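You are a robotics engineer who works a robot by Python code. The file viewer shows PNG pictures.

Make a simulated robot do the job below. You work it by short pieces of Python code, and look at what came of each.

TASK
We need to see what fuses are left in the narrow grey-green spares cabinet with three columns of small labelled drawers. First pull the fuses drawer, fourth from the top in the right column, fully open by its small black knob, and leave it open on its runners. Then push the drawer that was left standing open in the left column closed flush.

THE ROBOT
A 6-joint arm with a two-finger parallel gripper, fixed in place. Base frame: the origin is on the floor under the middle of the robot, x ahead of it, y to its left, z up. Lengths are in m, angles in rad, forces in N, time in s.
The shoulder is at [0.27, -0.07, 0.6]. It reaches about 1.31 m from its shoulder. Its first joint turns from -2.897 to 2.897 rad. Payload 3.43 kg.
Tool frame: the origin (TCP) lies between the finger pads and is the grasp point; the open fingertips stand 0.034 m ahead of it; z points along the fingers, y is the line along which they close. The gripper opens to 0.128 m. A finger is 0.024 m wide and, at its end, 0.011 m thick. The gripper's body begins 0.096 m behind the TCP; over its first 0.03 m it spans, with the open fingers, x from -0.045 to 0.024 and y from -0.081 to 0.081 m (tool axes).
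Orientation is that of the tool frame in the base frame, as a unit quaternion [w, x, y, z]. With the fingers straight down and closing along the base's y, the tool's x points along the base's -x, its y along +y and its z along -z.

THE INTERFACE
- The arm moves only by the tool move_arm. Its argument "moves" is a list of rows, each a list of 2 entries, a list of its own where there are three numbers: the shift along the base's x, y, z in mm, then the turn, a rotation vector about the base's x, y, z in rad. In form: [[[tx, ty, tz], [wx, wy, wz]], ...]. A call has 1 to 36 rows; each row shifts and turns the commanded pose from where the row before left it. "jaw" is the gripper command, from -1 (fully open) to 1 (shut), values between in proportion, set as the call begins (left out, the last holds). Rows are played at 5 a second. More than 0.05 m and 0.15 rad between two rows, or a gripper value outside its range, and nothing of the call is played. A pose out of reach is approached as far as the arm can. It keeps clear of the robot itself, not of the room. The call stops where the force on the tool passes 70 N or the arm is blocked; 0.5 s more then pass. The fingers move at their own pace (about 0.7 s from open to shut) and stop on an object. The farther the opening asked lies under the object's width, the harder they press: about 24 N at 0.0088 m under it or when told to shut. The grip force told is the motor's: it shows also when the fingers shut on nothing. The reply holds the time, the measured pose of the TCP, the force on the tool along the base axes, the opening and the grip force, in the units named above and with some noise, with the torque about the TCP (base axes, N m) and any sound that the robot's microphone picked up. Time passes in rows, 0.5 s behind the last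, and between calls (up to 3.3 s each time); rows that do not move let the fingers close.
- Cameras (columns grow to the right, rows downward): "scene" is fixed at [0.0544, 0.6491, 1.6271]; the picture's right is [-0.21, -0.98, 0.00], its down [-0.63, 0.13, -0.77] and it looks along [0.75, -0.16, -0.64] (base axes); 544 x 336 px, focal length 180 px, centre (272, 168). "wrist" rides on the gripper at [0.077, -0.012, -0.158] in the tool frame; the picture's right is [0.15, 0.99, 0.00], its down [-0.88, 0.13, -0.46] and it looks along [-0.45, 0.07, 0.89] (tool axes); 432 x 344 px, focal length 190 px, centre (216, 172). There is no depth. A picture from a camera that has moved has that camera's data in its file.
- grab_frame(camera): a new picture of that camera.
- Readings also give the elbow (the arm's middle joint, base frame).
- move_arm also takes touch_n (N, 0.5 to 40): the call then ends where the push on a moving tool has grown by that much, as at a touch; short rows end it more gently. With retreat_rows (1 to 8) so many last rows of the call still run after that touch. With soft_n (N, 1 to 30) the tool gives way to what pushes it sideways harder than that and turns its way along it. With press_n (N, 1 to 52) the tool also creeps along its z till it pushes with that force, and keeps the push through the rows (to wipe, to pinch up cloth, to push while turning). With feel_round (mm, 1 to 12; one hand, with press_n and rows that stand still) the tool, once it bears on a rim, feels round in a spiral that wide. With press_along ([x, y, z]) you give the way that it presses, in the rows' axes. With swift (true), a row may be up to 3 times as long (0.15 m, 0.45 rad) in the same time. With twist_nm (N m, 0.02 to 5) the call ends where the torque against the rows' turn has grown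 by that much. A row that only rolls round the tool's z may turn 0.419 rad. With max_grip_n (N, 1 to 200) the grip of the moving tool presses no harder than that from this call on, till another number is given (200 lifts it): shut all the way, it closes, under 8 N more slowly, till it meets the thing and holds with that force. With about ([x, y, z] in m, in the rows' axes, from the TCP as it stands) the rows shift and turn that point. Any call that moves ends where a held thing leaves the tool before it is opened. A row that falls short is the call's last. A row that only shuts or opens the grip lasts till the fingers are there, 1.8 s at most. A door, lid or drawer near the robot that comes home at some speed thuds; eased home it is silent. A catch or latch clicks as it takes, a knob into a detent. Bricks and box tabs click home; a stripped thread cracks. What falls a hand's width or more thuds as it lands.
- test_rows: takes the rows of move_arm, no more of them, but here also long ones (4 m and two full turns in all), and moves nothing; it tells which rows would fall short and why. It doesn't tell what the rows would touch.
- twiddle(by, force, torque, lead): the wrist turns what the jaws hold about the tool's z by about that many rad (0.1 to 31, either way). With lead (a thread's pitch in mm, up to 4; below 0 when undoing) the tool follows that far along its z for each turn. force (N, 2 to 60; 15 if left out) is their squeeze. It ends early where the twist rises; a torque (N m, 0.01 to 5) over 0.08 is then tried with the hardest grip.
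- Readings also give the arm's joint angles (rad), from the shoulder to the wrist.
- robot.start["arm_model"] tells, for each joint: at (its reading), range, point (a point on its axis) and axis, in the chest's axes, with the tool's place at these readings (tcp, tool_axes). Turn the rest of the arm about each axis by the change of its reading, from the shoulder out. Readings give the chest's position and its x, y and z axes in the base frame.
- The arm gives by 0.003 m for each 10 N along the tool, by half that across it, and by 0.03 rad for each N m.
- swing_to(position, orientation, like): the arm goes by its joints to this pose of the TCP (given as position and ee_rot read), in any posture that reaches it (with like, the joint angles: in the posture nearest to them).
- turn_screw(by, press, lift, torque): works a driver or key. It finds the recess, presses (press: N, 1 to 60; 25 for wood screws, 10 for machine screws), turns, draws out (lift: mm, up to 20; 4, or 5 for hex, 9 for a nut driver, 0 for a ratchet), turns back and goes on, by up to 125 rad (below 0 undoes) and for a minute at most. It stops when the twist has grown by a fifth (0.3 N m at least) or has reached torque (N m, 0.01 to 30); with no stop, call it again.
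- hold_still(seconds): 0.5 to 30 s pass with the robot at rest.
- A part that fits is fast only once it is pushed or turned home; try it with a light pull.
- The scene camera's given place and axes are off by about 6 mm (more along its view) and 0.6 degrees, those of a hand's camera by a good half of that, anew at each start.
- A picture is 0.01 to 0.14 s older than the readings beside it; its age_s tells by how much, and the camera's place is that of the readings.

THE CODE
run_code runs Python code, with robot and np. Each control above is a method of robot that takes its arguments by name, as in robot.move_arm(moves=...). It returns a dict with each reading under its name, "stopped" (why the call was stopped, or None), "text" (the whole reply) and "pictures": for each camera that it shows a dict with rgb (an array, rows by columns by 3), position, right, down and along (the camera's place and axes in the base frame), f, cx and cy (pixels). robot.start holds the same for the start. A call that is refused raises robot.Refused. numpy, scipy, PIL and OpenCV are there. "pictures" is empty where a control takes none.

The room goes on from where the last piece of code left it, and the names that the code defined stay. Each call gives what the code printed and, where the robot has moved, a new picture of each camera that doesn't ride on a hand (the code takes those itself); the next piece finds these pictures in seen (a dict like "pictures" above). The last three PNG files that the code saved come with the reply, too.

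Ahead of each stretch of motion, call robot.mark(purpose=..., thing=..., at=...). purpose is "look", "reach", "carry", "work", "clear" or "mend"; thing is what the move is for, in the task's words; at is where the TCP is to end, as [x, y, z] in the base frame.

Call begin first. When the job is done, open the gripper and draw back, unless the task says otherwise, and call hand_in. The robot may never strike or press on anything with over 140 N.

Request:
begin()

```text
The code runs in /workdir/runs/start0.
time_s: 0.0
position: [0.8177, -0.1425, 0.9268]
ee_rot: [0.0, 0.0, 1.0, 0.0]
wrist_force: [0.3, -0.6, -0.6]
ft_torque: [-0.03, 0.03, 0.0]
width: 0.1281
gripper_force: 0.1
joint angles: [0.131, 0.028, 0.0, 1.616, 0.0, 1.496, -0.131]
elbow: [0.3333, -0.0792, 1.1698]
chest position: [0.2714, -0.0012, 0.5977]
chest axes: [[1.0, 0.0, -0.0016], [0.0, 1.0, 0.0009], [0.0016, -0.0009, 1.0]]
at 0 s; pictures: scene
```

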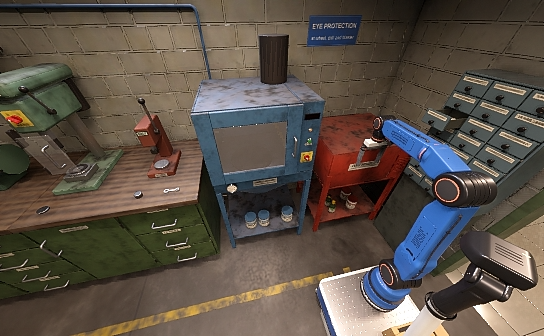

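```python
from PIL import Image
print({k:v for k,v in robot.start.items() if k not in('pictures',)})
p=robot.start['pictures']['scene']
print({k:v for k,v in p.items() if k!='rgb'})
im=Image.fromarray(p['rgb']); 
im.resize((1632,1008),Image.LANCZOS).save('s0.png')
im.crop((400,50,544,230)).resize((1008,1260),Image.LANCZOS).save('s0c.png')
w=robot.grab_frame(camera='wrist')
print(w['text'])
pw=w['pictures']['wrist']
Image.fromarray(pw['rgb']).resize((1296,1032),Image.LANCZOS).save('w0.png')
print({k:v for k,v in pw.items() if k!='rgb'})
```

```text
{'stopped': None, 'text': 'time_s: 0.0\nposition: [0.8177, -0.1425, 0.9268]\nee_rot: [0.0, 0.0, 1.0, 0.0]\nwrist_force: [0.3, -0.6, -0.6]\nft_torque: [-0.03, 0.03, 0.0]\nwidth: 0.1281\ngripper_force: 0.1\njoint angles: [0.131, 0.028, 0.0, 1.616, 0.0, 1.496, -0.131]\nelbow: [0.3333, -0.0792, 1.1698]\nchest position: [0.2714, -0.0012, 0.5977]\nchest axes: [[1.0, 0.0, -0.0016], [0.0, 1.0, 0.0009], [0.0016, -0.0009, 1.0]]', 'time_s': 0.0, 'position': [0.8177, -0.1425, 0.9268], 'ee_rot': [0.0, 0.0, 1.0, 0.0], 'wrist_force': [0.3, -0.6, -0.6], 'ft_torque': [-0.03, 0.03, 0.0], 'width': 0.1281, 'gripper_force': 0.1, 'joint angles': [0.131, 0.028, 0.0, 1.616, 0.0, 1.496, -0.131], 'elbow': [0.3333, -0.0792, 1.1698], 'chest position': [0.2714, -0.0012, 0.5977], 'chest axes': [[1.0, 0.0, -0.0016], [0.0, 1.0, 0.0009], [0.0016, -0.0009, 1.0]], 'arm_model': {'at': [0.13107, 0.02775, 0.0, 1.61652, 0.0, 1.49645, -0.1302], 'range': [[-2.86234, 2.86234], [-1.46608, 2.05949], [0.0, 0.0], [0.03491, 2.56563], [-2.86234, 2.86234], [-2.00713, 2.00713], [-3.00197, 3.00197]], 'point': [[-0.0007, -0.0696, -0.1633], [-0.0009, -0.0695, 0.0017], [0.0035, -0.07, 0.1733], [0.0584, -0.0769, 0.5727], [0.2159, -0.0976, 0.6063], [0.5438, -0.1409, 0.5825], [0.5439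, -0.1409, 0.5125]], 'axis': [[0.0016, -0.0009, -1.0], [0.1306, 0.9914, -0.0007], [0.0, 0.0, 0.0], [0.1306, 0.9914, -0.0007], [0.9889, -0.1303, -0.0717], [0.1306, 0.9914, -0.0007], [0.0025, -0.001, -1.0]], 'slides': [False, False, False, False, False, False, False], 'tcp': [0.5444, -0.1411, 0.3315], 'tool_axes': [[-1.0, 0.0008, -0.0025], [0.0008, 1.0, -0.001], [0.0025, -0.001, -1.0]]}}
{'position': array([0.0544, 0.6491, 1.6271]), 'right': array([-0.2093, -0.9778,  0.    ]), 'down': array([-0.6272,  0.1343, -0.7672]), 'along': array([ 0.7502, -0.1606, -0.6414]), 'f': 180.2, 'cx': 272.0, 'cy': 168.0, 'age_s': 0.055}
taken
{'position': array([ 0.7395, -0.1547,  1.0846]), 'right': array([-0.1455,  0.9893,  0.0014]), 'down': array([0.8811, 0.129 , 0.455 ]), 'along': array([ 0.45  ,  0.0674, -0.8904]), 'f': 189.8, 'cx': 216.0, 'cy': 172.0, 'age_s': 0.028}
at 0 s; pictures: s0.png, s0c.png, w0.png
```

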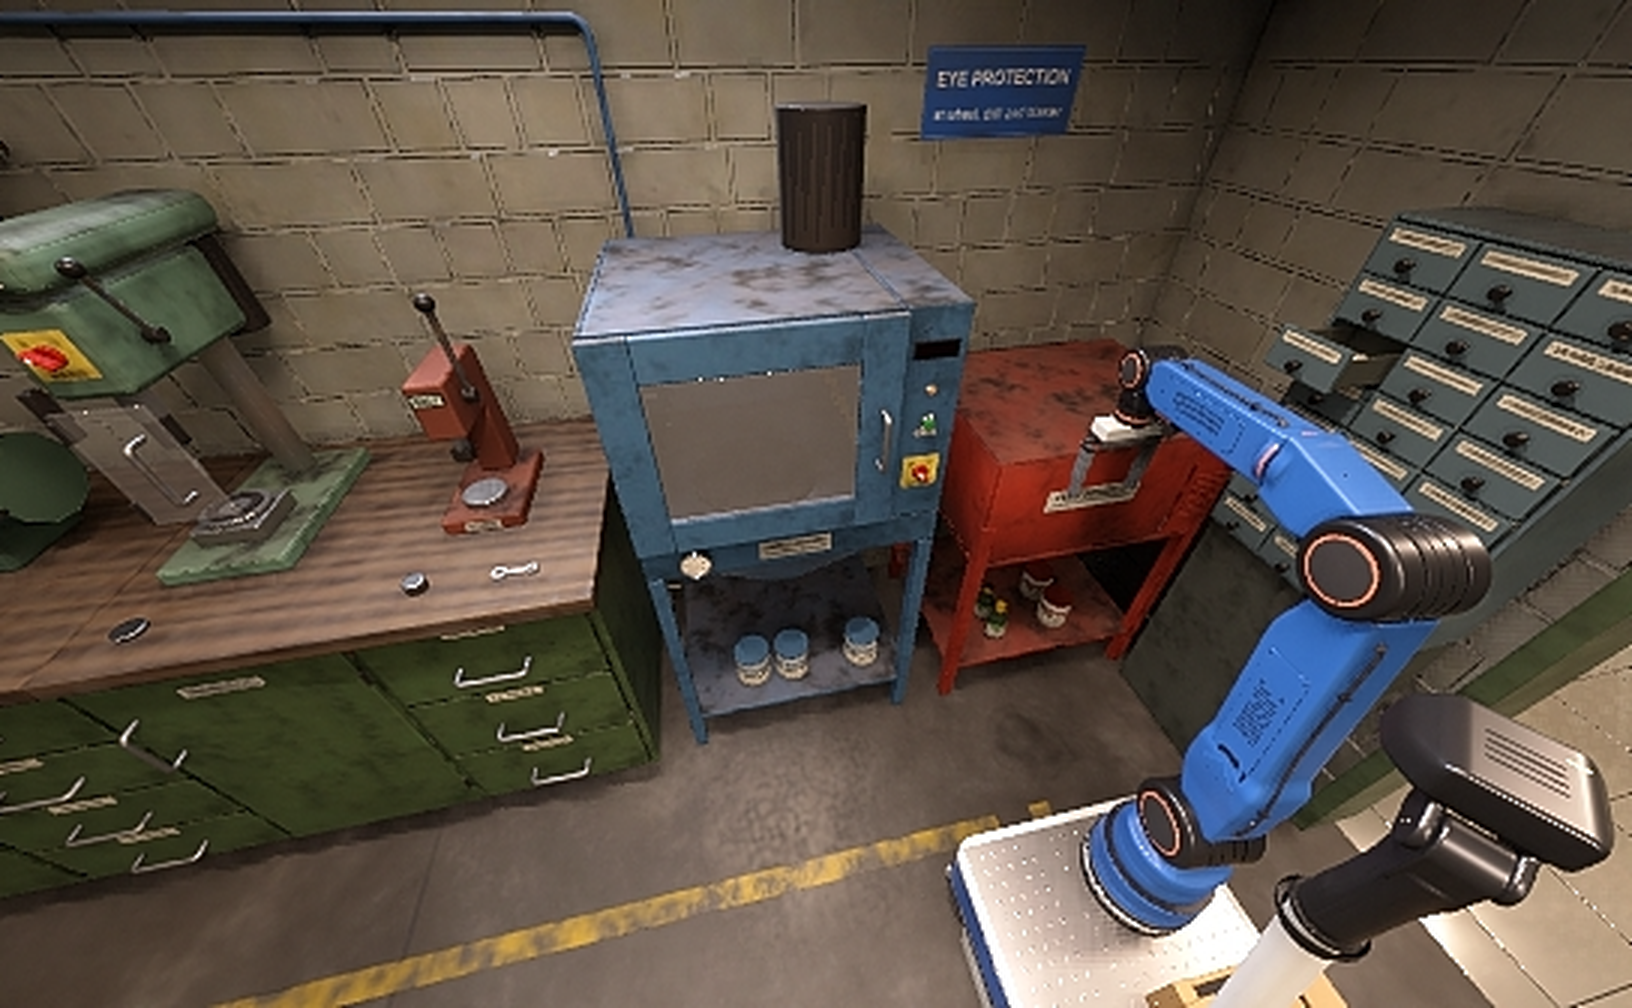

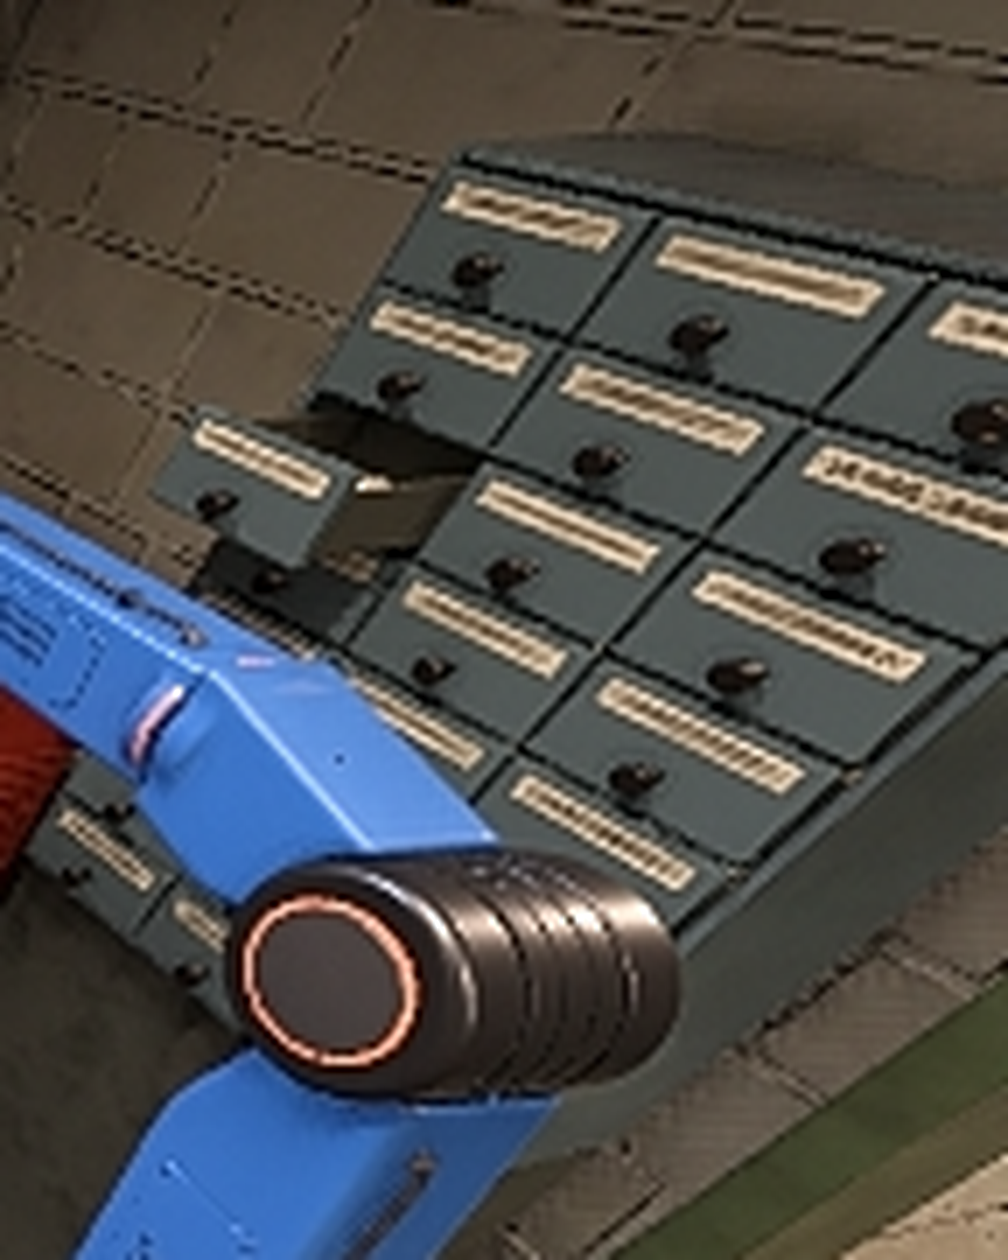

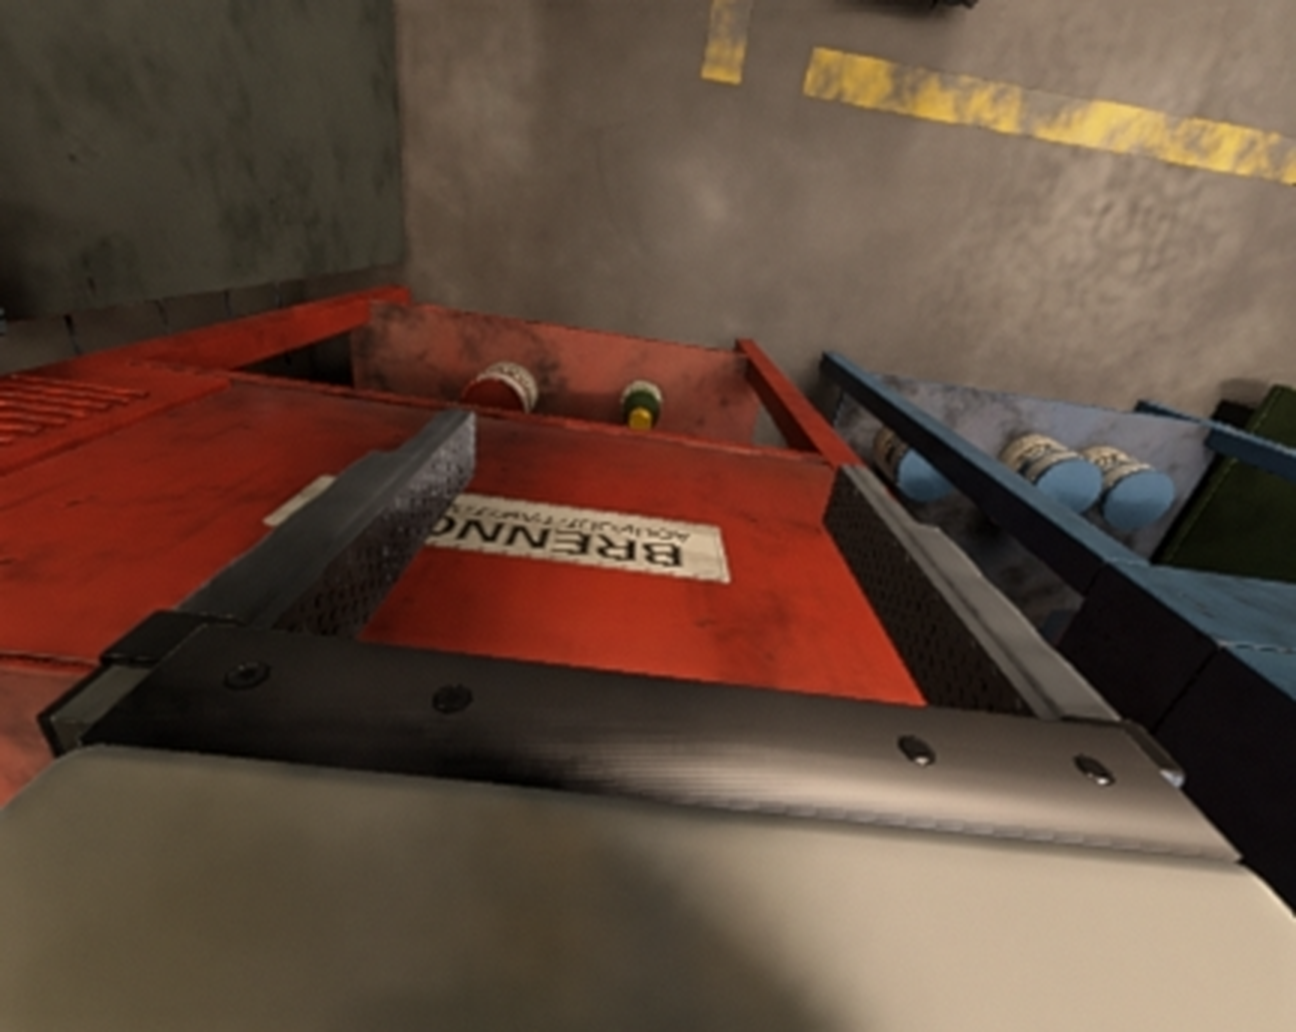

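```python
def ray(p,u,v):
    d=np.array(p['along'])+np.array(p['right'])*(u-p['cx'])/p['f']+np.array(p['down'])*(v-p['cy'])/p['f']
    return np.array(p['position']),d/np.linalg.norm(d)
def hit(p,u,v,n,c):
    o,d=ray(p,u,v); n=np.array(n,float); t=(c-n@o)/(n@d); return o+t*d
def proj(p,X):
    r=np.array(X)-np.array(p['position']); z=r@p['along']
    return np.array([p['cx']+p['f']*(r@p['right'])/z,p['cy']+p['f']*(r@p['down'])/z])
ps=p
for uv in [(1120/3,668/3),(1187/3,762/3),(945/3,692/3),(1113/3,658/3),(701/3,741/3),(898/3,703/3)]:
    print(uv,hit(ps,*uv,[0,0,1],0))
for uv in [(405/3,260/3),(399/3,0),(410/3,295/3),(745/3,342/3),(828/3,355/3)]:
    print('w',uv,hit(pw,*uv,[0,0,1],0))
fr=[robot.grab_frame(camera='scene')['pictures']['scene']['rgb'].astype(float) for i in range(8)]
avg=np.mean(fr,0)
Image.fromarray(avg.astype(np.uint8)).crop((360,120,544,300)).resize((1288,1260),Image.BICUBIC).save('s0d.png')
Image.fromarray(avg.astype(np.uint8)).crop((410,60,544,190)).resize((1340,1300),Image.BICUBIC).save('s0c.png')
```

```text
(373.3333333333333, 222.66666666666666) [ 0.87755397 -0.59747946  0.        ]
(395.6666666666667, 254.0) [ 0.55055585 -0.59042097  0.        ]
(315.0, 230.66666666666666) [0.91818262 0.02703106 0.        ]
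(371.0, 219.33333333333334) [ 0.91821798 -0.59879612  0.        ]
(233.66666666666666, 247.0) [0.91935058 0.82596725 0.        ]
(299.3333333333333, 234.33333333333334) [0.91315797 0.19208355 0.        ]
w (135.0, 86.66666666666667) [ 0.85429481 -0.56336553  0.        ]
w (133.0, 0) [ 0.50246468 -0.55590973  0.        ]
w (136.66666666666666, 98.33333333333333) [ 0.91102836 -0.55719478  0.        ]
w (248.33333333333334, 114.0) [0.90385737 0.05238886 0.        ]
w (276.0, 118.33333333333333) [0.90440294 0.21122843 0.        ]
at 0 s; pictures: s0d.png, s0c.png
```

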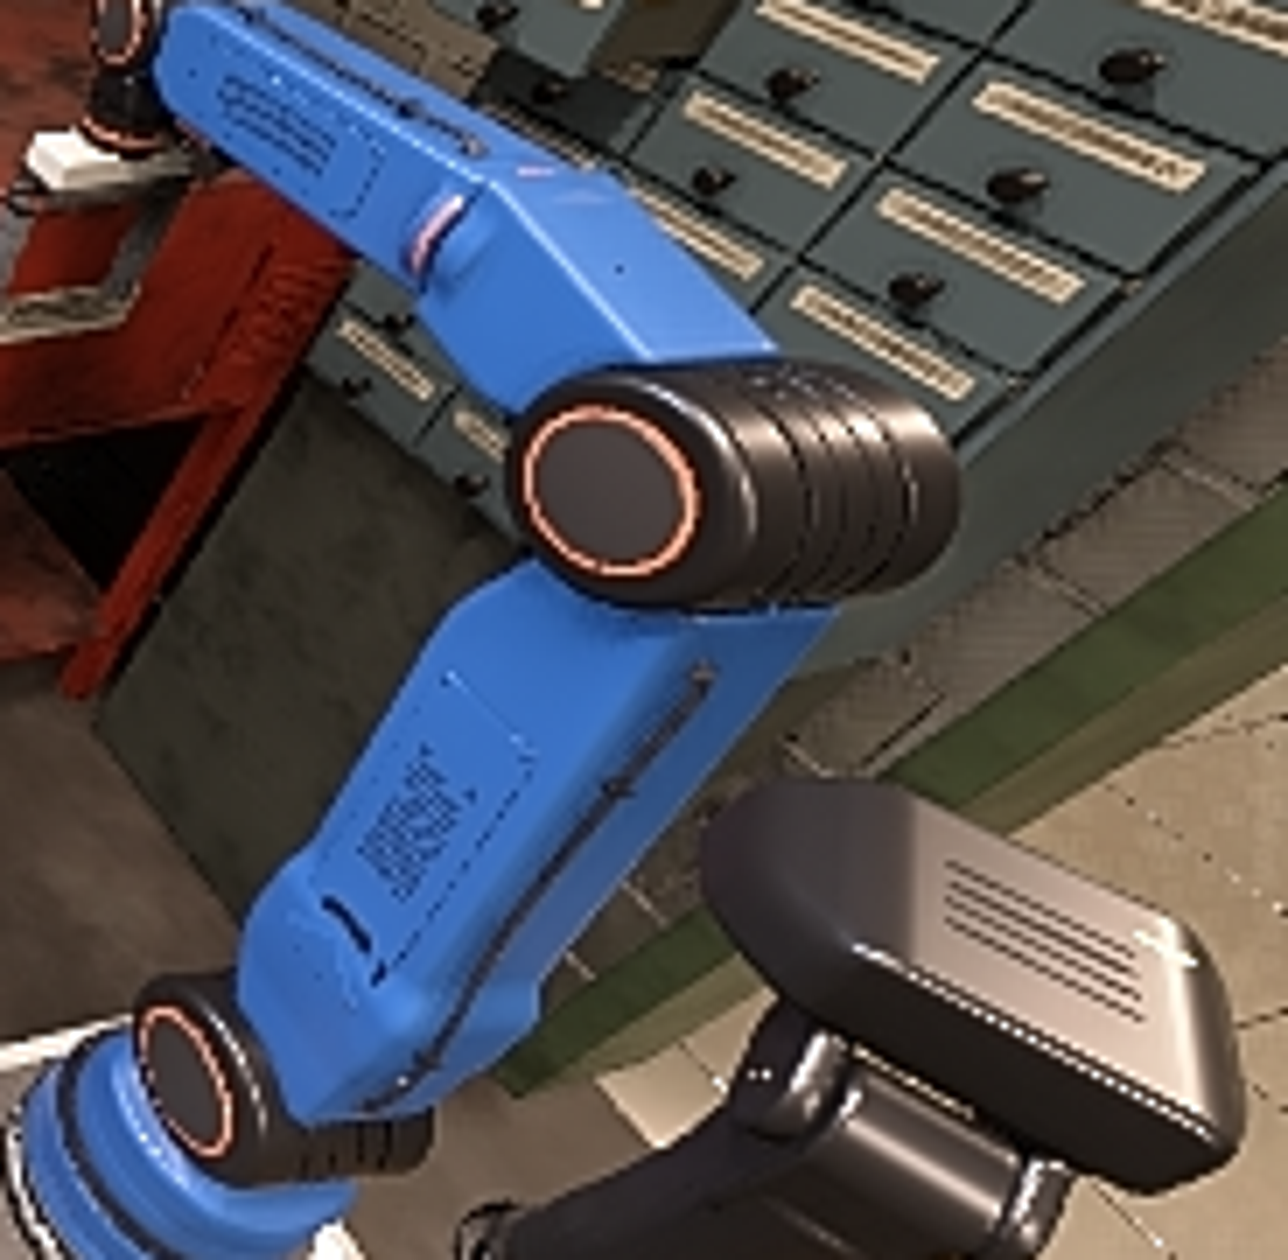

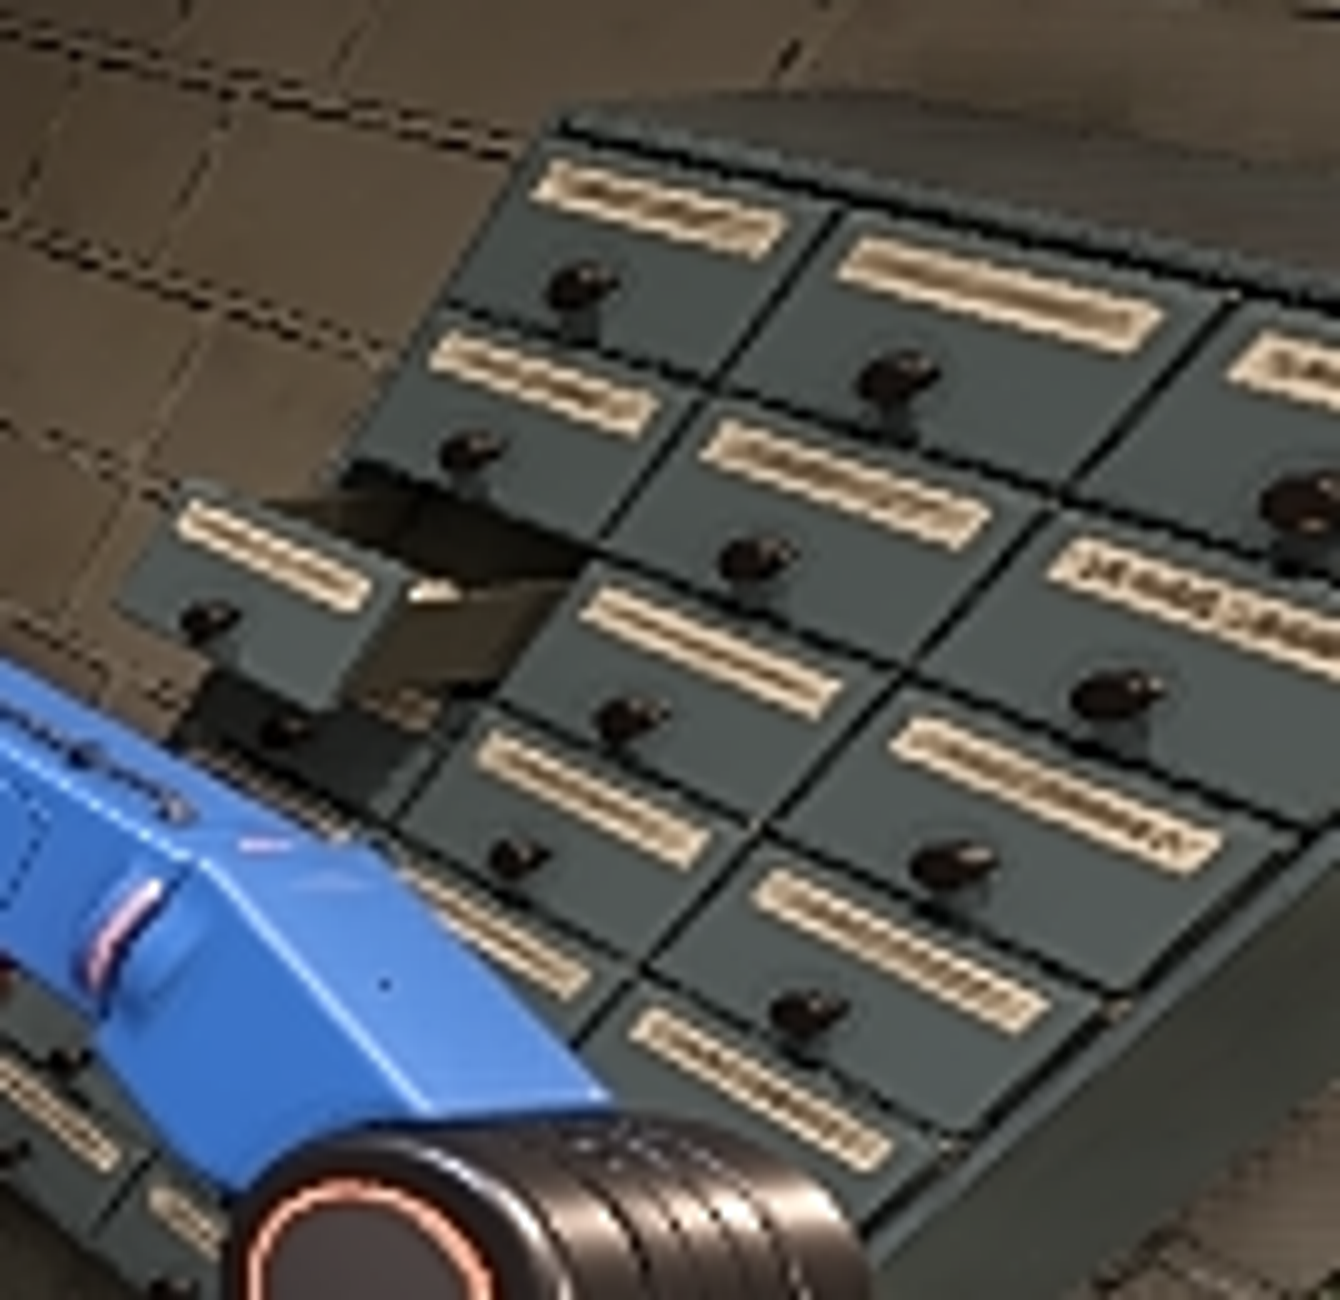

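```python
def c(u,v): return (410+u/10,60+v/10)
for Y in (-0.56,-0.59):
    print('Y',Y)
    for name,uv in dict(TL=(560,125),T1=(838,205),T2=(1232,298),g11=(712,388),g12=(1062,495),g21=(597,552),g22=(908,675),g23=(1305,835),g32=(760,822),g33=(1115,1000),g42=(638,968),g43=(965,1140),L1=(443,302),L2=(345,465)).items():
        print(name,hit(ps,*c(*uv),[0,1,0],Y).round(3))
    for name,uv in dict(k11=(577,288),k12=(893,382),k13=(1305,505),k21=(467,455),k22=(752,560),k23=(1112,697),k32=(625,722),k33=(948,868),k42=(515,860),k43=(803,1015),k41=(283,733)).items():
        print(name,hit(ps,*c(*uv),[0,1,0],Y+0.022).round(3))
    k=hit(ps,*c(467,455),[0,1,0],Y+0.022)
    print('open',hit(ps,*c(207,622),[1,0,0],k[0]).round(3))
```

```text
Y -0.56
TL [ 0.861 -0.56   1.406]
T1 [ 0.729 -0.56   1.4  ]
T2 [ 0.586 -0.56   1.399]
g11 [ 0.726 -0.56   1.316]
g12 [ 0.584 -0.56   1.317]
g21 [ 0.724 -0.56   1.231]
g22 [ 0.582 -0.56   1.231]
g23 [ 0.441 -0.56   1.23 ]
g32 [ 0.588 -0.56   1.148]
g33 [ 0.443 -0.56   1.144]
g42 [ 0.585 -0.56   1.059]
g43 [ 0.441 -0.56   1.063]
L1 [ 0.865 -0.56   1.317]
L2 [ 0.863 -0.56   1.225]
k11 [ 0.794 -0.538  1.345]
k12 [ 0.653 -0.538  1.345]
k13 [ 0.511 -0.538  1.344]
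k21 [ 0.794 -0.538  1.259]
k22 [ 0.653 -0.538  1.259]
k23 [ 0.512 -0.538  1.259]
k32 [ 0.652 -0.538  1.172]
k33 [ 0.511 -0.538  1.173]
k42 [ 0.652 -0.538  1.088]
k43 [ 0.511 -0.538  1.087]
k41 [ 0.793 -0.538  1.089]
open [ 0.794 -0.427  1.172]
Y -0.59
TL [ 0.881 -0.59   1.401]
T1 [ 0.745 -0.59   1.394]
T2 [ 0.599 -0.59   1.393]
g11 [ 0.742 -0.59   1.308]
g12 [ 0.597 -0.59   1.309]
g21 [ 0.74  -0.59   1.221]
g22 [ 0.595 -0.59   1.221]
g23 [ 0.451 -0.59   1.22 ]
g32 [ 0.601 -0.59   1.136]
g33 [ 0.452 -0.59   1.132]
g42 [ 0.598 -0.59   1.045]
g43 [ 0.451 -0.59   1.049]
L1 [ 0.885 -0.59   1.309]
L2 [ 0.883 -0.59   1.215]
k11 [ 0.813 -0.568  1.338]
k12 [ 0.668 -0.568  1.337]
k13 [ 0.522 -0.568  1.336]
k21 [ 0.812 -0.568  1.249]
k22 [ 0.668 -0.568  1.25 ]
k23 [ 0.523 -0.568  1.249]
k32 [ 0.667 -0.568  1.16 ]
k33 [ 0.522 -0.568  1.161]
k42 [ 0.667 -0.568  1.074]
k43 [ 0.523 -0.568  1.074]
k41 [ 0.812 -0.568  1.075]
open [ 0.812 -0.454  1.161]
at 0 s; pictures: none, as the robot has not moved
```

```python
from scipy.spatial.transform import Rotation as Rot
from scipy.optimize import least_squares
am=robot.start['arm_model']; CP=np.array(robot.start['chest position']); CA=np.array(robot.start['chest axes']).T
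def fk(q):
    R=np.eye(3); t=np.zeros(3); pts=[]
    for i in range(7):
        a=np.array(am['axis'][i]); pt=np.array(am['point'][i])
        pts.append(CP+CA@(R@pt+t))
        if np.linalg.norm(a)<.5: continue
        Ri=Rot.from_rotvec(a/np.linalg.norm(a)*(q[i]-am['at'][i])).as_matrix()
        t=R@(pt-Ri@pt)+t; R=R@Ri
    return CP+CA@(R@np.array(am['tcp'])+t), CA@R@np.array(am['tool_axes']).T, np.array(pts)
def ik(P,Rm,q0):
    def f(x):
        q=np.insert(x,2,0); p_,R_,_=fk(q)
        return np.r_[p_-P,0.3*Rot.from_matrix(R_@Rm.T).as_rotvec()]
    s=least_squares(f,np.delete(q0,2)); return np.insert(s.x,2,0),s.cost
def Rq(q): return Rot.from_quat([q[1],q[2],q[3],q[0]])
RT=Rot.from_matrix(np.array([[0,0,1],[-1,0,0],[0,-1,0]]).T)
def prof(n,a=0.3):
    t=(np.arange(n)+.5)/n; v=np.minimum(1,np.minimum(t,1-t)/a); v=np.sin(v*np.pi/2); return v/v.sum()
def line(P0,R0,P1,R1,n):
    dP=(np.array(P1)-np.array(P0))*1000; dw=(R1*R0.inv()).as_rotvec()
    return [[(dP*s).tolist(),(dw*s).tolist()] for s in prof(n)]
st=robot.start
P0=np.array(st['position']); R0=Rq(st['ee_rot'])
P1=np.array([0.515,-0.41,1.082])
rows=line(P0,R0,P1,RT,19)
print(max(np.linalg.norm(r[1]) for r in rows),max(np.linalg.norm(r[0]) for r in rows))
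q=np.array(am['at']); P=P0.copy(); R=R0
for r in rows:
    P=P+np.array(r[0])/1000; R=Rot.from_rotvec(r[1])*R
    q,cst=ik(P,R.as_matrix(),q); pts=fk(q)[2]
    print(P.round(3),q.round(2),'el',pts[3].round(2),'wr',pts[5].round(2))
for P in ([.515,-.53,1.08],[.515,-.4,1.08],[.515,-.3,1.08],[.515,-.22,1.08],[.65,-.25,1.15],[.8,-.35,1.17],[.8,-.52,1.17]):
    q,cst=ik(np.array(P),RT.as_matrix(),q); pts=fk(q)[2]
    print(P,q.round(2),'el',pts[3].round(2),'p4',pts[4].round(2),'wr',pts[5].round(2))
print(robot.test_rows(moves=rows+[[[0,-120,0],[0,0,0]],[[0,300,0],[0,0,0]],[[285,-100,90],[0,0,0]],[[0,-190,0],[0,0,0]]])['text'])
```

```text
0.14073629345348346 29.079187853963713
[ 0.815 -0.145  0.928] [ 0.13  0.03  0.    1.61 -0.01  1.51 -0.14] el [ 0.33 -0.08  1.17] wr [ 0.82 -0.14  1.18]
[ 0.807 -0.152  0.932] [ 0.13  0.03  0.    1.61 -0.05  1.54 -0.17] el [ 0.33 -0.08  1.17] wr [ 0.82 -0.14  1.18]
[ 0.794 -0.164  0.939] [ 0.12  0.03  0.    1.6  -0.11  1.59 -0.22] el [ 0.33 -0.08  1.17] wr [ 0.82 -0.14  1.19]
[ 0.777 -0.178  0.948] [ 0.12  0.02  0.    1.6  -0.19  1.65 -0.28] el [ 0.33 -0.08  1.17] wr [ 0.81 -0.13  1.19]
[ 0.758 -0.195  0.957] [ 0.11  0.01  0.    1.6  -0.29  1.7  -0.36] el [ 0.32 -0.08  1.17] wr [ 0.81 -0.13  1.19]
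[ 0.738 -0.213  0.968] [ 0.1  -0.    0.    1.62 -0.39  1.75 -0.45] el [ 0.31 -0.08  1.17] wr [ 0.8  -0.12  1.19]
[ 0.717 -0.231  0.978] [ 0.09 -0.02  0.    1.65 -0.5   1.78 -0.54] el [ 0.3  -0.07  1.17] wr [ 0.79 -0.12  1.19]
[ 0.697 -0.249  0.989] [ 0.09 -0.05  0.    1.69 -0.62  1.79 -0.64] el [ 0.29 -0.07  1.17] wr [ 0.78 -0.11  1.18]
[ 0.677 -0.267  0.999] [ 0.08 -0.08  0.    1.73 -0.73  1.79 -0.73] el [ 0.27 -0.07  1.17] wr [ 0.76 -0.11  1.18]
[ 0.656 -0.285  1.01 ] [ 0.08 -0.11  0.    1.79 -0.84  1.78 -0.82] el [ 0.25 -0.07  1.17] wr [ 0.74 -0.11  1.17]
[ 0.636 -0.303  1.02 ] [ 0.08 -0.15  0.    1.85 -0.96  1.76 -0.91] el [ 0.23 -0.07  1.17] wr [ 0.72 -0.11  1.16]
[ 0.615 -0.321  1.03 ] [ 0.09 -0.2   0.    1.92 -1.07  1.72 -1.  ] el [ 0.2  -0.06  1.17] wr [ 0.69 -0.11  1.14]
[ 0.595 -0.339  1.041] [ 0.11 -0.25  0.    1.98 -1.19  1.67 -1.08] el [ 0.17 -0.06  1.17] wr [ 0.66 -0.11  1.13]
[ 0.575 -0.357  1.051] [ 0.14 -0.3   0.    2.05 -1.3   1.6  -1.17] el [ 0.14 -0.05  1.16] wr [ 0.63 -0.12  1.12]
[ 0.556 -0.374  1.061] [ 0.18 -0.36  0.    2.12 -1.41  1.51 -1.24] el [ 0.11 -0.04  1.15] wr [ 0.59 -0.13  1.1 ]
[ 0.539 -0.389  1.07 ] [ 0.23 -0.41  0.    2.17 -1.5   1.41 -1.3 ] el [ 0.09 -0.03  1.14] wr [ 0.56 -0.14  1.09]
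[ 0.526 -0.4    1.076] [ 0.29 -0.45  0.    2.21 -1.57  1.32 -1.35] el [ 0.07 -0.01  1.13] wr [ 0.54 -0.15  1.09]
[ 0.518 -0.408  1.081] [ 0.33 -0.48  0.    2.23 -1.62  1.25 -1.37] el [0.06 0.   1.13] wr [ 0.52 -0.16  1.08]
[ 0.515 -0.41   1.082] [ 0.35 -0.49  0.    2.24 -1.64  1.23 -1.38] el [0.06 0.01 1.13] wr [ 0.52 -0.16  1.08]
[0.515, -0.53, 1.08] [ 0.71 -0.37  0.    2.17 -1.77  0.89 -1.27] el [0.15 0.04 1.15] p4 [ 0.27 -0.07  1.16] wr [ 0.52 -0.28  1.08]
[0.515, -0.4, 1.08] [ 0.31 -0.49  0.    2.25 -1.63  1.27 -1.38] el [ 0.05 -0.    1.13] p4 [ 0.2  -0.05  1.14] wr [ 0.52 -0.15  1.08]
[0.515, -0.3, 1.08] [-0.09 -0.51  0.    2.26 -1.56  1.66 -1.4 ] el [ 0.03 -0.09  1.12] p4 [ 0.19 -0.08  1.14] wr [ 0.52 -0.05  1.08]
[0.515, -0.22, 1.08] [-0.39 -0.48  0.    2.24 -1.49  1.96 -1.36] el [ 0.07 -0.16  1.13] p4 [ 0.21 -0.09  1.14] wr [0.52 0.03 1.08]
[0.65, -0.25, 1.15] [-0.19 -0.26  0.    1.95 -1.55  1.76 -1.45] el [ 0.17 -0.09  1.16] p4 [ 0.33 -0.06  1.19] wr [0.65 0.   1.15]
[0.8, -0.35, 1.17] [ 0.05 -0.01  0.    1.67 -1.58  1.52 -1.47] el [ 0.31 -0.07  1.17] p4 [ 0.47 -0.08  1.2 ] wr [ 0.8  -0.1   1.17]
[0.8, -0.52, 1.17] [ 0.36  0.05  0.    1.61 -1.6   1.21 -1.48] el [ 0.34 -0.1   1.17] p4 [ 0.49 -0.15  1.2 ] wr [ 0.8  -0.27  1.17]
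every row is in reach
at 0 s; pictures: scene
```

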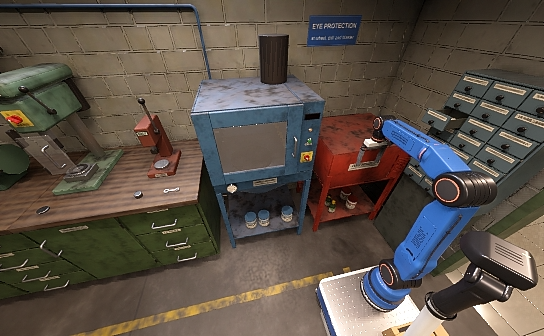

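```python
def test_to(P,Rm,base=rows,Pb=P1,Rb=RT,n=10):
    r=line(Pb,Rb,P,Rm,n)
    return robot.test_rows(moves=base+r)['text']
for P in ([.515,-.53,1.08],[.47,-.47,1.08],[.45,-.45,1.08],[.42,-.45,1.08],[.38,-.45,1.08],[.515,-.45,1.0],[.515,-.45,0.9]):
    q,cst=ik(np.array(P),RT.as_matrix(),np.array([.5,-.4,0,2.2,-1.7,1,-1.3])); pts=fk(q)[2]
    print(P,q.round(2),'el',pts[3].round(2),test_to(P,RT))
for pitch in (0,10,20,30):
  Rp=Rot.from_rotvec([np.radians(pitch),0,0])*RT
  print(pitch,Rp.as_matrix()[:,2].round(2))
  for P in ([.515,-.53,1.08],[.515,-.42,1.08],[.515,-.3,1.08],[.515,-.22,1.08]):
    q,cst=ik(np.array(P),Rp.as_matrix(),np.array([.5,-.4,0,2.2,-1.7,1,-1.3])); pts=fk(q)[2]
    print(P,q.round(2),'el',pts[3].round(2))
Image.fromarray(avg.astype(np.uint8)).crop((300,200,544,336)).resize((1464,816),Image.BICUBIC).save('s0d.png')
```

```text
[0.515, -0.53, 1.08] [ 0.71 -0.37  0.    2.17 -1.77  0.89 -1.27] el [0.15 0.04 1.15] every row is in reach
[0.47, -0.47, 1.08] [ 0.64 -0.51  0.    2.26 -1.7   0.94 -1.35] el [0.08 0.07 1.12] every row is in reach
[0.45, -0.45, 1.08] [ 0.62 -0.56  0.    2.28 -1.67  0.96 -1.39] el [0.05 0.09 1.11] every row is in reach
[0.42, -0.45, 1.08] [ 0.71 -0.61  0.    2.3  -1.67  0.87 -1.41] el [0.05 0.12 1.09] every row is in reach
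[0.38, -0.45, 1.08] [ 0.86 -0.67  0.    2.32 -1.67  0.71 -1.44] el [0.06 0.17 1.08] would fall short: row 27, 28, 29 (row 27: the arm would meet the robot's body; short by 0.009 m and 0.0 rad; no clear posture reaches the last pose from here; it does with the tool turned by [0.0, 0.0, 0.262] rad about the base axes)
[0.515, -0.45, 1.0] [ 0.48 -0.42  0.    2.37 -1.76  1.13 -1.15] el [0.1  0.02 1.14] every row is in reach
[0.515, -0.45, 0.9] [ 0.48 -0.33  0.    2.54 -1.88  1.19 -0.87] el [ 0.15 -0.    1.16] every row is in reach
0 [ 0. -1.  0.]
[0.515, -0.53, 1.08] [ 0.71 -0.37  0.    2.17 -1.77  0.89 -1.27] el [0.15 0.04 1.15]
[0.515, -0.42, 1.08] [ 0.38 -0.48  0.    2.24 -1.65  1.2  -1.37] el [0.06 0.01 1.13]
[0.515, -0.3, 1.08] [-0.09 -0.51  0.    2.26 -1.56  1.66 -1.4 ] el [ 0.03 -0.09  1.12]
[0.515, -0.22, 1.08] [-0.39 -0.48  0.    2.24 -1.49  1.96 -1.36] el [ 0.07 -0.16  1.13]
10 [ 0.   -0.98 -0.17]
[0.515, -0.53, 1.08] [ 0.71 -0.37  0.    2.09 -1.46  0.85 -1.53] el [0.15 0.04 1.15]
[0.515, -0.42, 1.08] [ 0.4  -0.48  0.    2.15 -1.42  1.16 -1.54] el [0.06 0.02 1.13]
[0.515, -0.3, 1.08] [-0.07 -0.52  0.    2.17 -1.39  1.63 -1.48] el [ 0.03 -0.09  1.12]
[0.515, -0.22, 1.08] [-0.38 -0.48  0.    2.15 -1.35  1.93 -1.4 ] el [ 0.06 -0.15  1.13]
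20 [ 0.   -0.94 -0.34]
[0.515, -0.53, 1.08] [ 0.74 -0.36  0.    1.99 -1.16  0.86 -1.8 ] el [0.15 0.04 1.15]
[0.515, -0.42, 1.08] [ 0.43 -0.47  0.    2.06 -1.2   1.16 -1.71] el [0.07 0.02 1.13]
[0.515, -0.3, 1.08] [-0.03 -0.52  0.    2.08 -1.22  1.6  -1.56] el [ 0.03 -0.08  1.12]
[0.515, -0.22, 1.08] [-0.34 -0.49  0.    2.07 -1.2   1.89 -1.44] el [ 0.05 -0.15  1.13]
30 [ 0.   -0.87 -0.5 ]
[0.515, -0.53, 1.08] [ 0.78 -0.33  0.    1.89 -0.88  0.92 -2.04] el [0.17 0.03 1.16]
[0.515, -0.42, 1.08] [ 0.49 -0.45  0.    1.96 -0.97  1.18 -1.88] el [0.09 0.03 1.13]
[0.515, -0.3, 1.08] [ 0.05 -0.51  0.    2.   -1.05  1.57 -1.66] el [ 0.03 -0.06  1.12]
[0.515, -0.22, 1.08] [-0.27 -0.49  0.    1.99 -1.05  1.84 -1.5 ] el [ 0.05 -0.13  1.13]
at 0 s; pictures: scene, s0d.png
```

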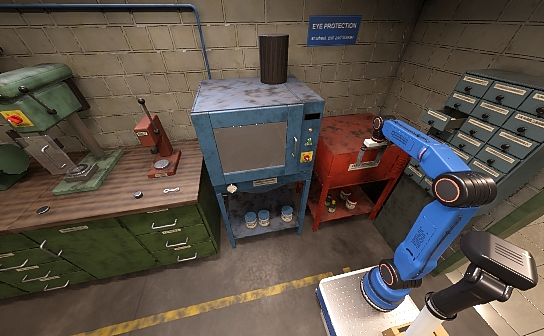

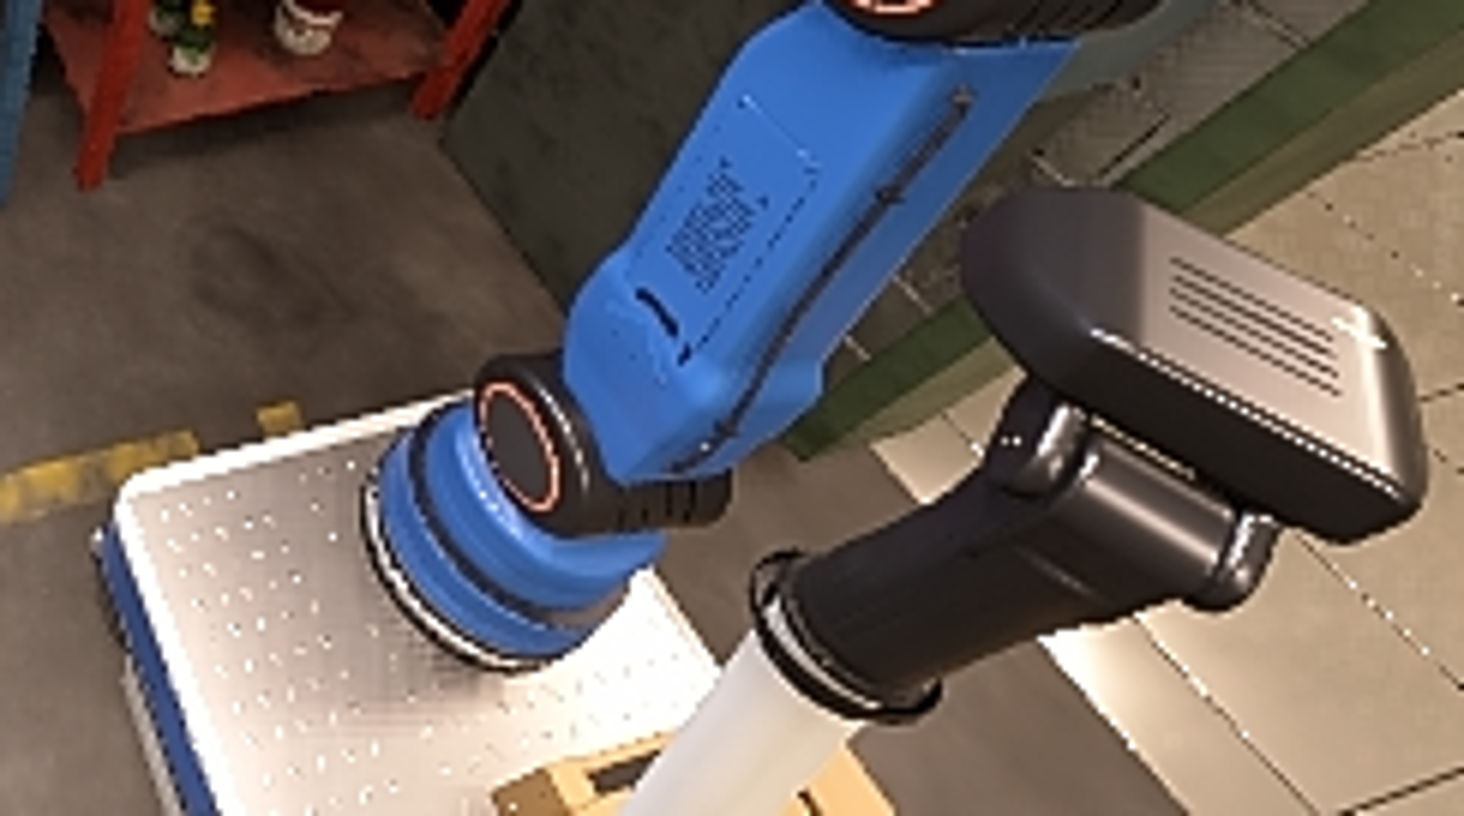

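```python
robot.mark(purpose='reach',thing='small black knob of the fuses drawer',at=P1.tolist())
r=robot.move_arm(moves=rows,jaw=0.15)
print(r['text'])
def wshot(name,n=4,s=3):
    fs=[robot.grab_frame(camera='wrist')['pictures']['wrist'] for i in range(n)]
    p=dict(fs[-1]); p['rgb']=np.mean([f['rgb'].astype(float) for f in fs],0).astype(np.uint8)
    Image.fromarray(p['rgb']).resize((432*s,344*s),Image.BICUBIC).save(name)
    return p
w1=wshot('w1.png'); print({k:v for k,v in w1.items() if k!='rgb'})
```

```text
time_s: 4.8
position: [0.5159, -0.4069, 1.0832]
ee_rot: [0.499, 0.503, -0.501, 0.498]
wrist_force: [0.3, 0.0, 0.0]
ft_torque: [0.02, -0.02, 0.02]
width: 0.0538
gripper_force: 0.1
joint angles: [0.34, -0.489, 0.0, 2.232, -1.627, 1.236, -1.391]
elbow: [0.0559, 0.0057, 1.1253]
joints allow a turn about the tool's z of: [4.363, -1.571]
chest position: [0.2711, -0.0011, 0.5978]
chest axes: [[1.0, 0.0, -0.001], [0.0, 1.0, 0.0007], [0.001, -0.0007, 1.0]]
{'position': array([ 0.5273, -0.2506,  1.1627]), 'right': array([-9.890e-01,  8.000e-04,  1.482e-01]), 'down': array([-0.1312,  0.4608, -0.8777]), 'along': array([-0.069 , -0.8875, -0.4556]), 'f': 189.8, 'cx': 216.0, 'cy': 172.0, 'age_s': 0.037}
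at 5 s; pictures: scene, w1.png
```

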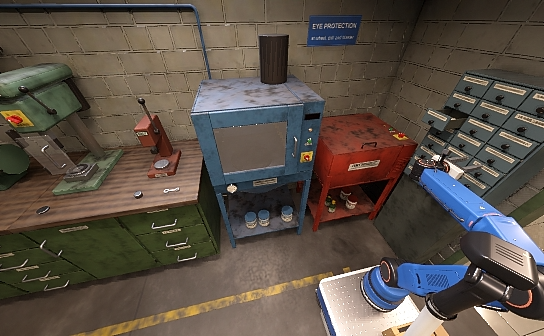

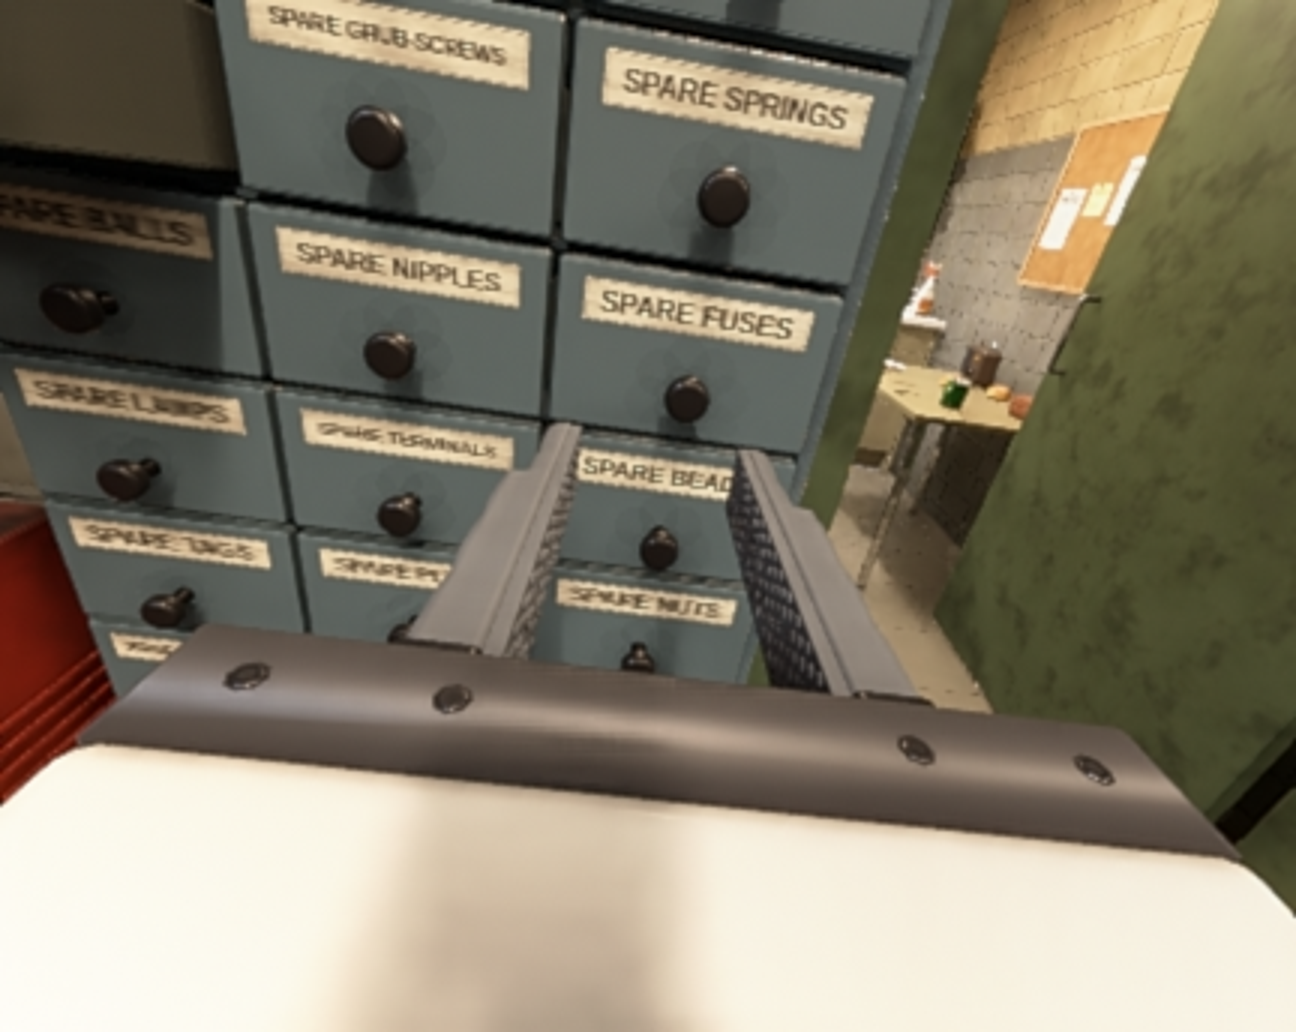

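```python
def tri(obs):
    A=np.zeros((3,3)); b=np.zeros(3); rs=[]
    for p_,uv in obs:
        o,d=ray(p_,*uv); M=np.eye(3)-np.outer(d,d); A+=M; b+=M@o; rs.append((o,M))
    X=np.linalg.solve(A,b); return X,[round(float(np.linalg.norm(M@(X-o))),4) for o,M in rs]
S=dict(k43=(803,1015),k33=(948,868),k32=(625,722),k42=(515,860),k41=(283,733),g32=(760,822),g33=(1115,1000),g42=(638,968),g43=(965,1140),g22=(908,675),g23=(1305,835))
W=dict(k43=(687,399),k33=(724,197),k32=(376,137),k42=(390,354),k41=(72,308),g32=(558,243),g33=(847,290),g42=(545,422),g43=(797,455),g22=(573,10),g23=(912,68))
for k in S:
    X,e=tri([(ps,c(*S[k])),(w1,(W[k][0]/3,W[k][1]/3))]); print(k,X.round(4),e)
# rectified view on plane y=-0.57
import cv2
def rect(p,Y,x0=0.92,x1=0.40,z0=1.28,z1=0.85,s=2500):
    xs=np.linspace(x0,x1,int(abs(x1-x0)*s)); zs=np.linspace(z0,z1,int(abs(z1-z0)*s))
    XX,ZZ=np.meshgrid(xs,zs); Pw=np.stack([XX,np.full_like(XX,Y),ZZ],-1)-p['position']
    z=Pw@p['along']; u=p['cx']+p['f']*(Pw@p['right'])/z-.5; v=p['cy']+p['f']*(Pw@p['down'])/z-.5
    return cv2.remap(p['rgb'],u.astype(np.float32),v.astype(np.float32),cv2.INTER_CUBIC)
Image.fromarray(rect(w1,-0.57)).save('r1.png')
Image.fromarray(w1['rgb']).crop((170,80,290,180)).resize((1200,1000),Image.BICUBIC).save('w1c.png')
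# finger tips predicted
Rm=Rq(r['ee_rot']).as_matrix(); Pm=np.array(r['position'])
for sy in (-1,1):
    for sx in (1,-1):
        print(sy,sx,(proj(w1,Pm+Rm@[0.012*sx,sy*r['width']/2,0.034])-[170,80])*10)
```

```text
k43 [ 0.4996 -0.5105  1.0961] [0.0037, 0.0037]
k33 [ 0.5001 -0.516   1.1783] [0.0036, 0.0036]
k32 [ 0.643  -0.5256  1.1765] [0.0025, 0.0025]
k42 [ 0.6469 -0.5349  1.0878] [0.0035, 0.0035]
k41 [ 0.7986 -0.5447  1.0845] [0.0013, 0.0013]
g32 [ 0.5716 -0.5364  1.1525] [0.0073, 0.0073]
g33 [ 0.433  -0.5342  1.1511] [0.0035, 0.0035]
g42 [ 0.5653 -0.5175  1.0741] [0.0049, 0.0049]
g43 [ 0.4331 -0.5357  1.0691] [0.0045, 0.0045]
g22 [ 0.5717 -0.5454  1.2343] [0.0045, 0.0045]
g23 [ 0.4321 -0.5375  1.2349] [0.0033, 0.0033]
-1 1 [215.53402066 631.29510925]
-1 -1 [196.5542134  837.73141957]
1 1 [719.03768458 701.16649227]
1 -1 [674.90870304 900.49797834]
at 5 s; pictures: r1.png, w1c.png
```

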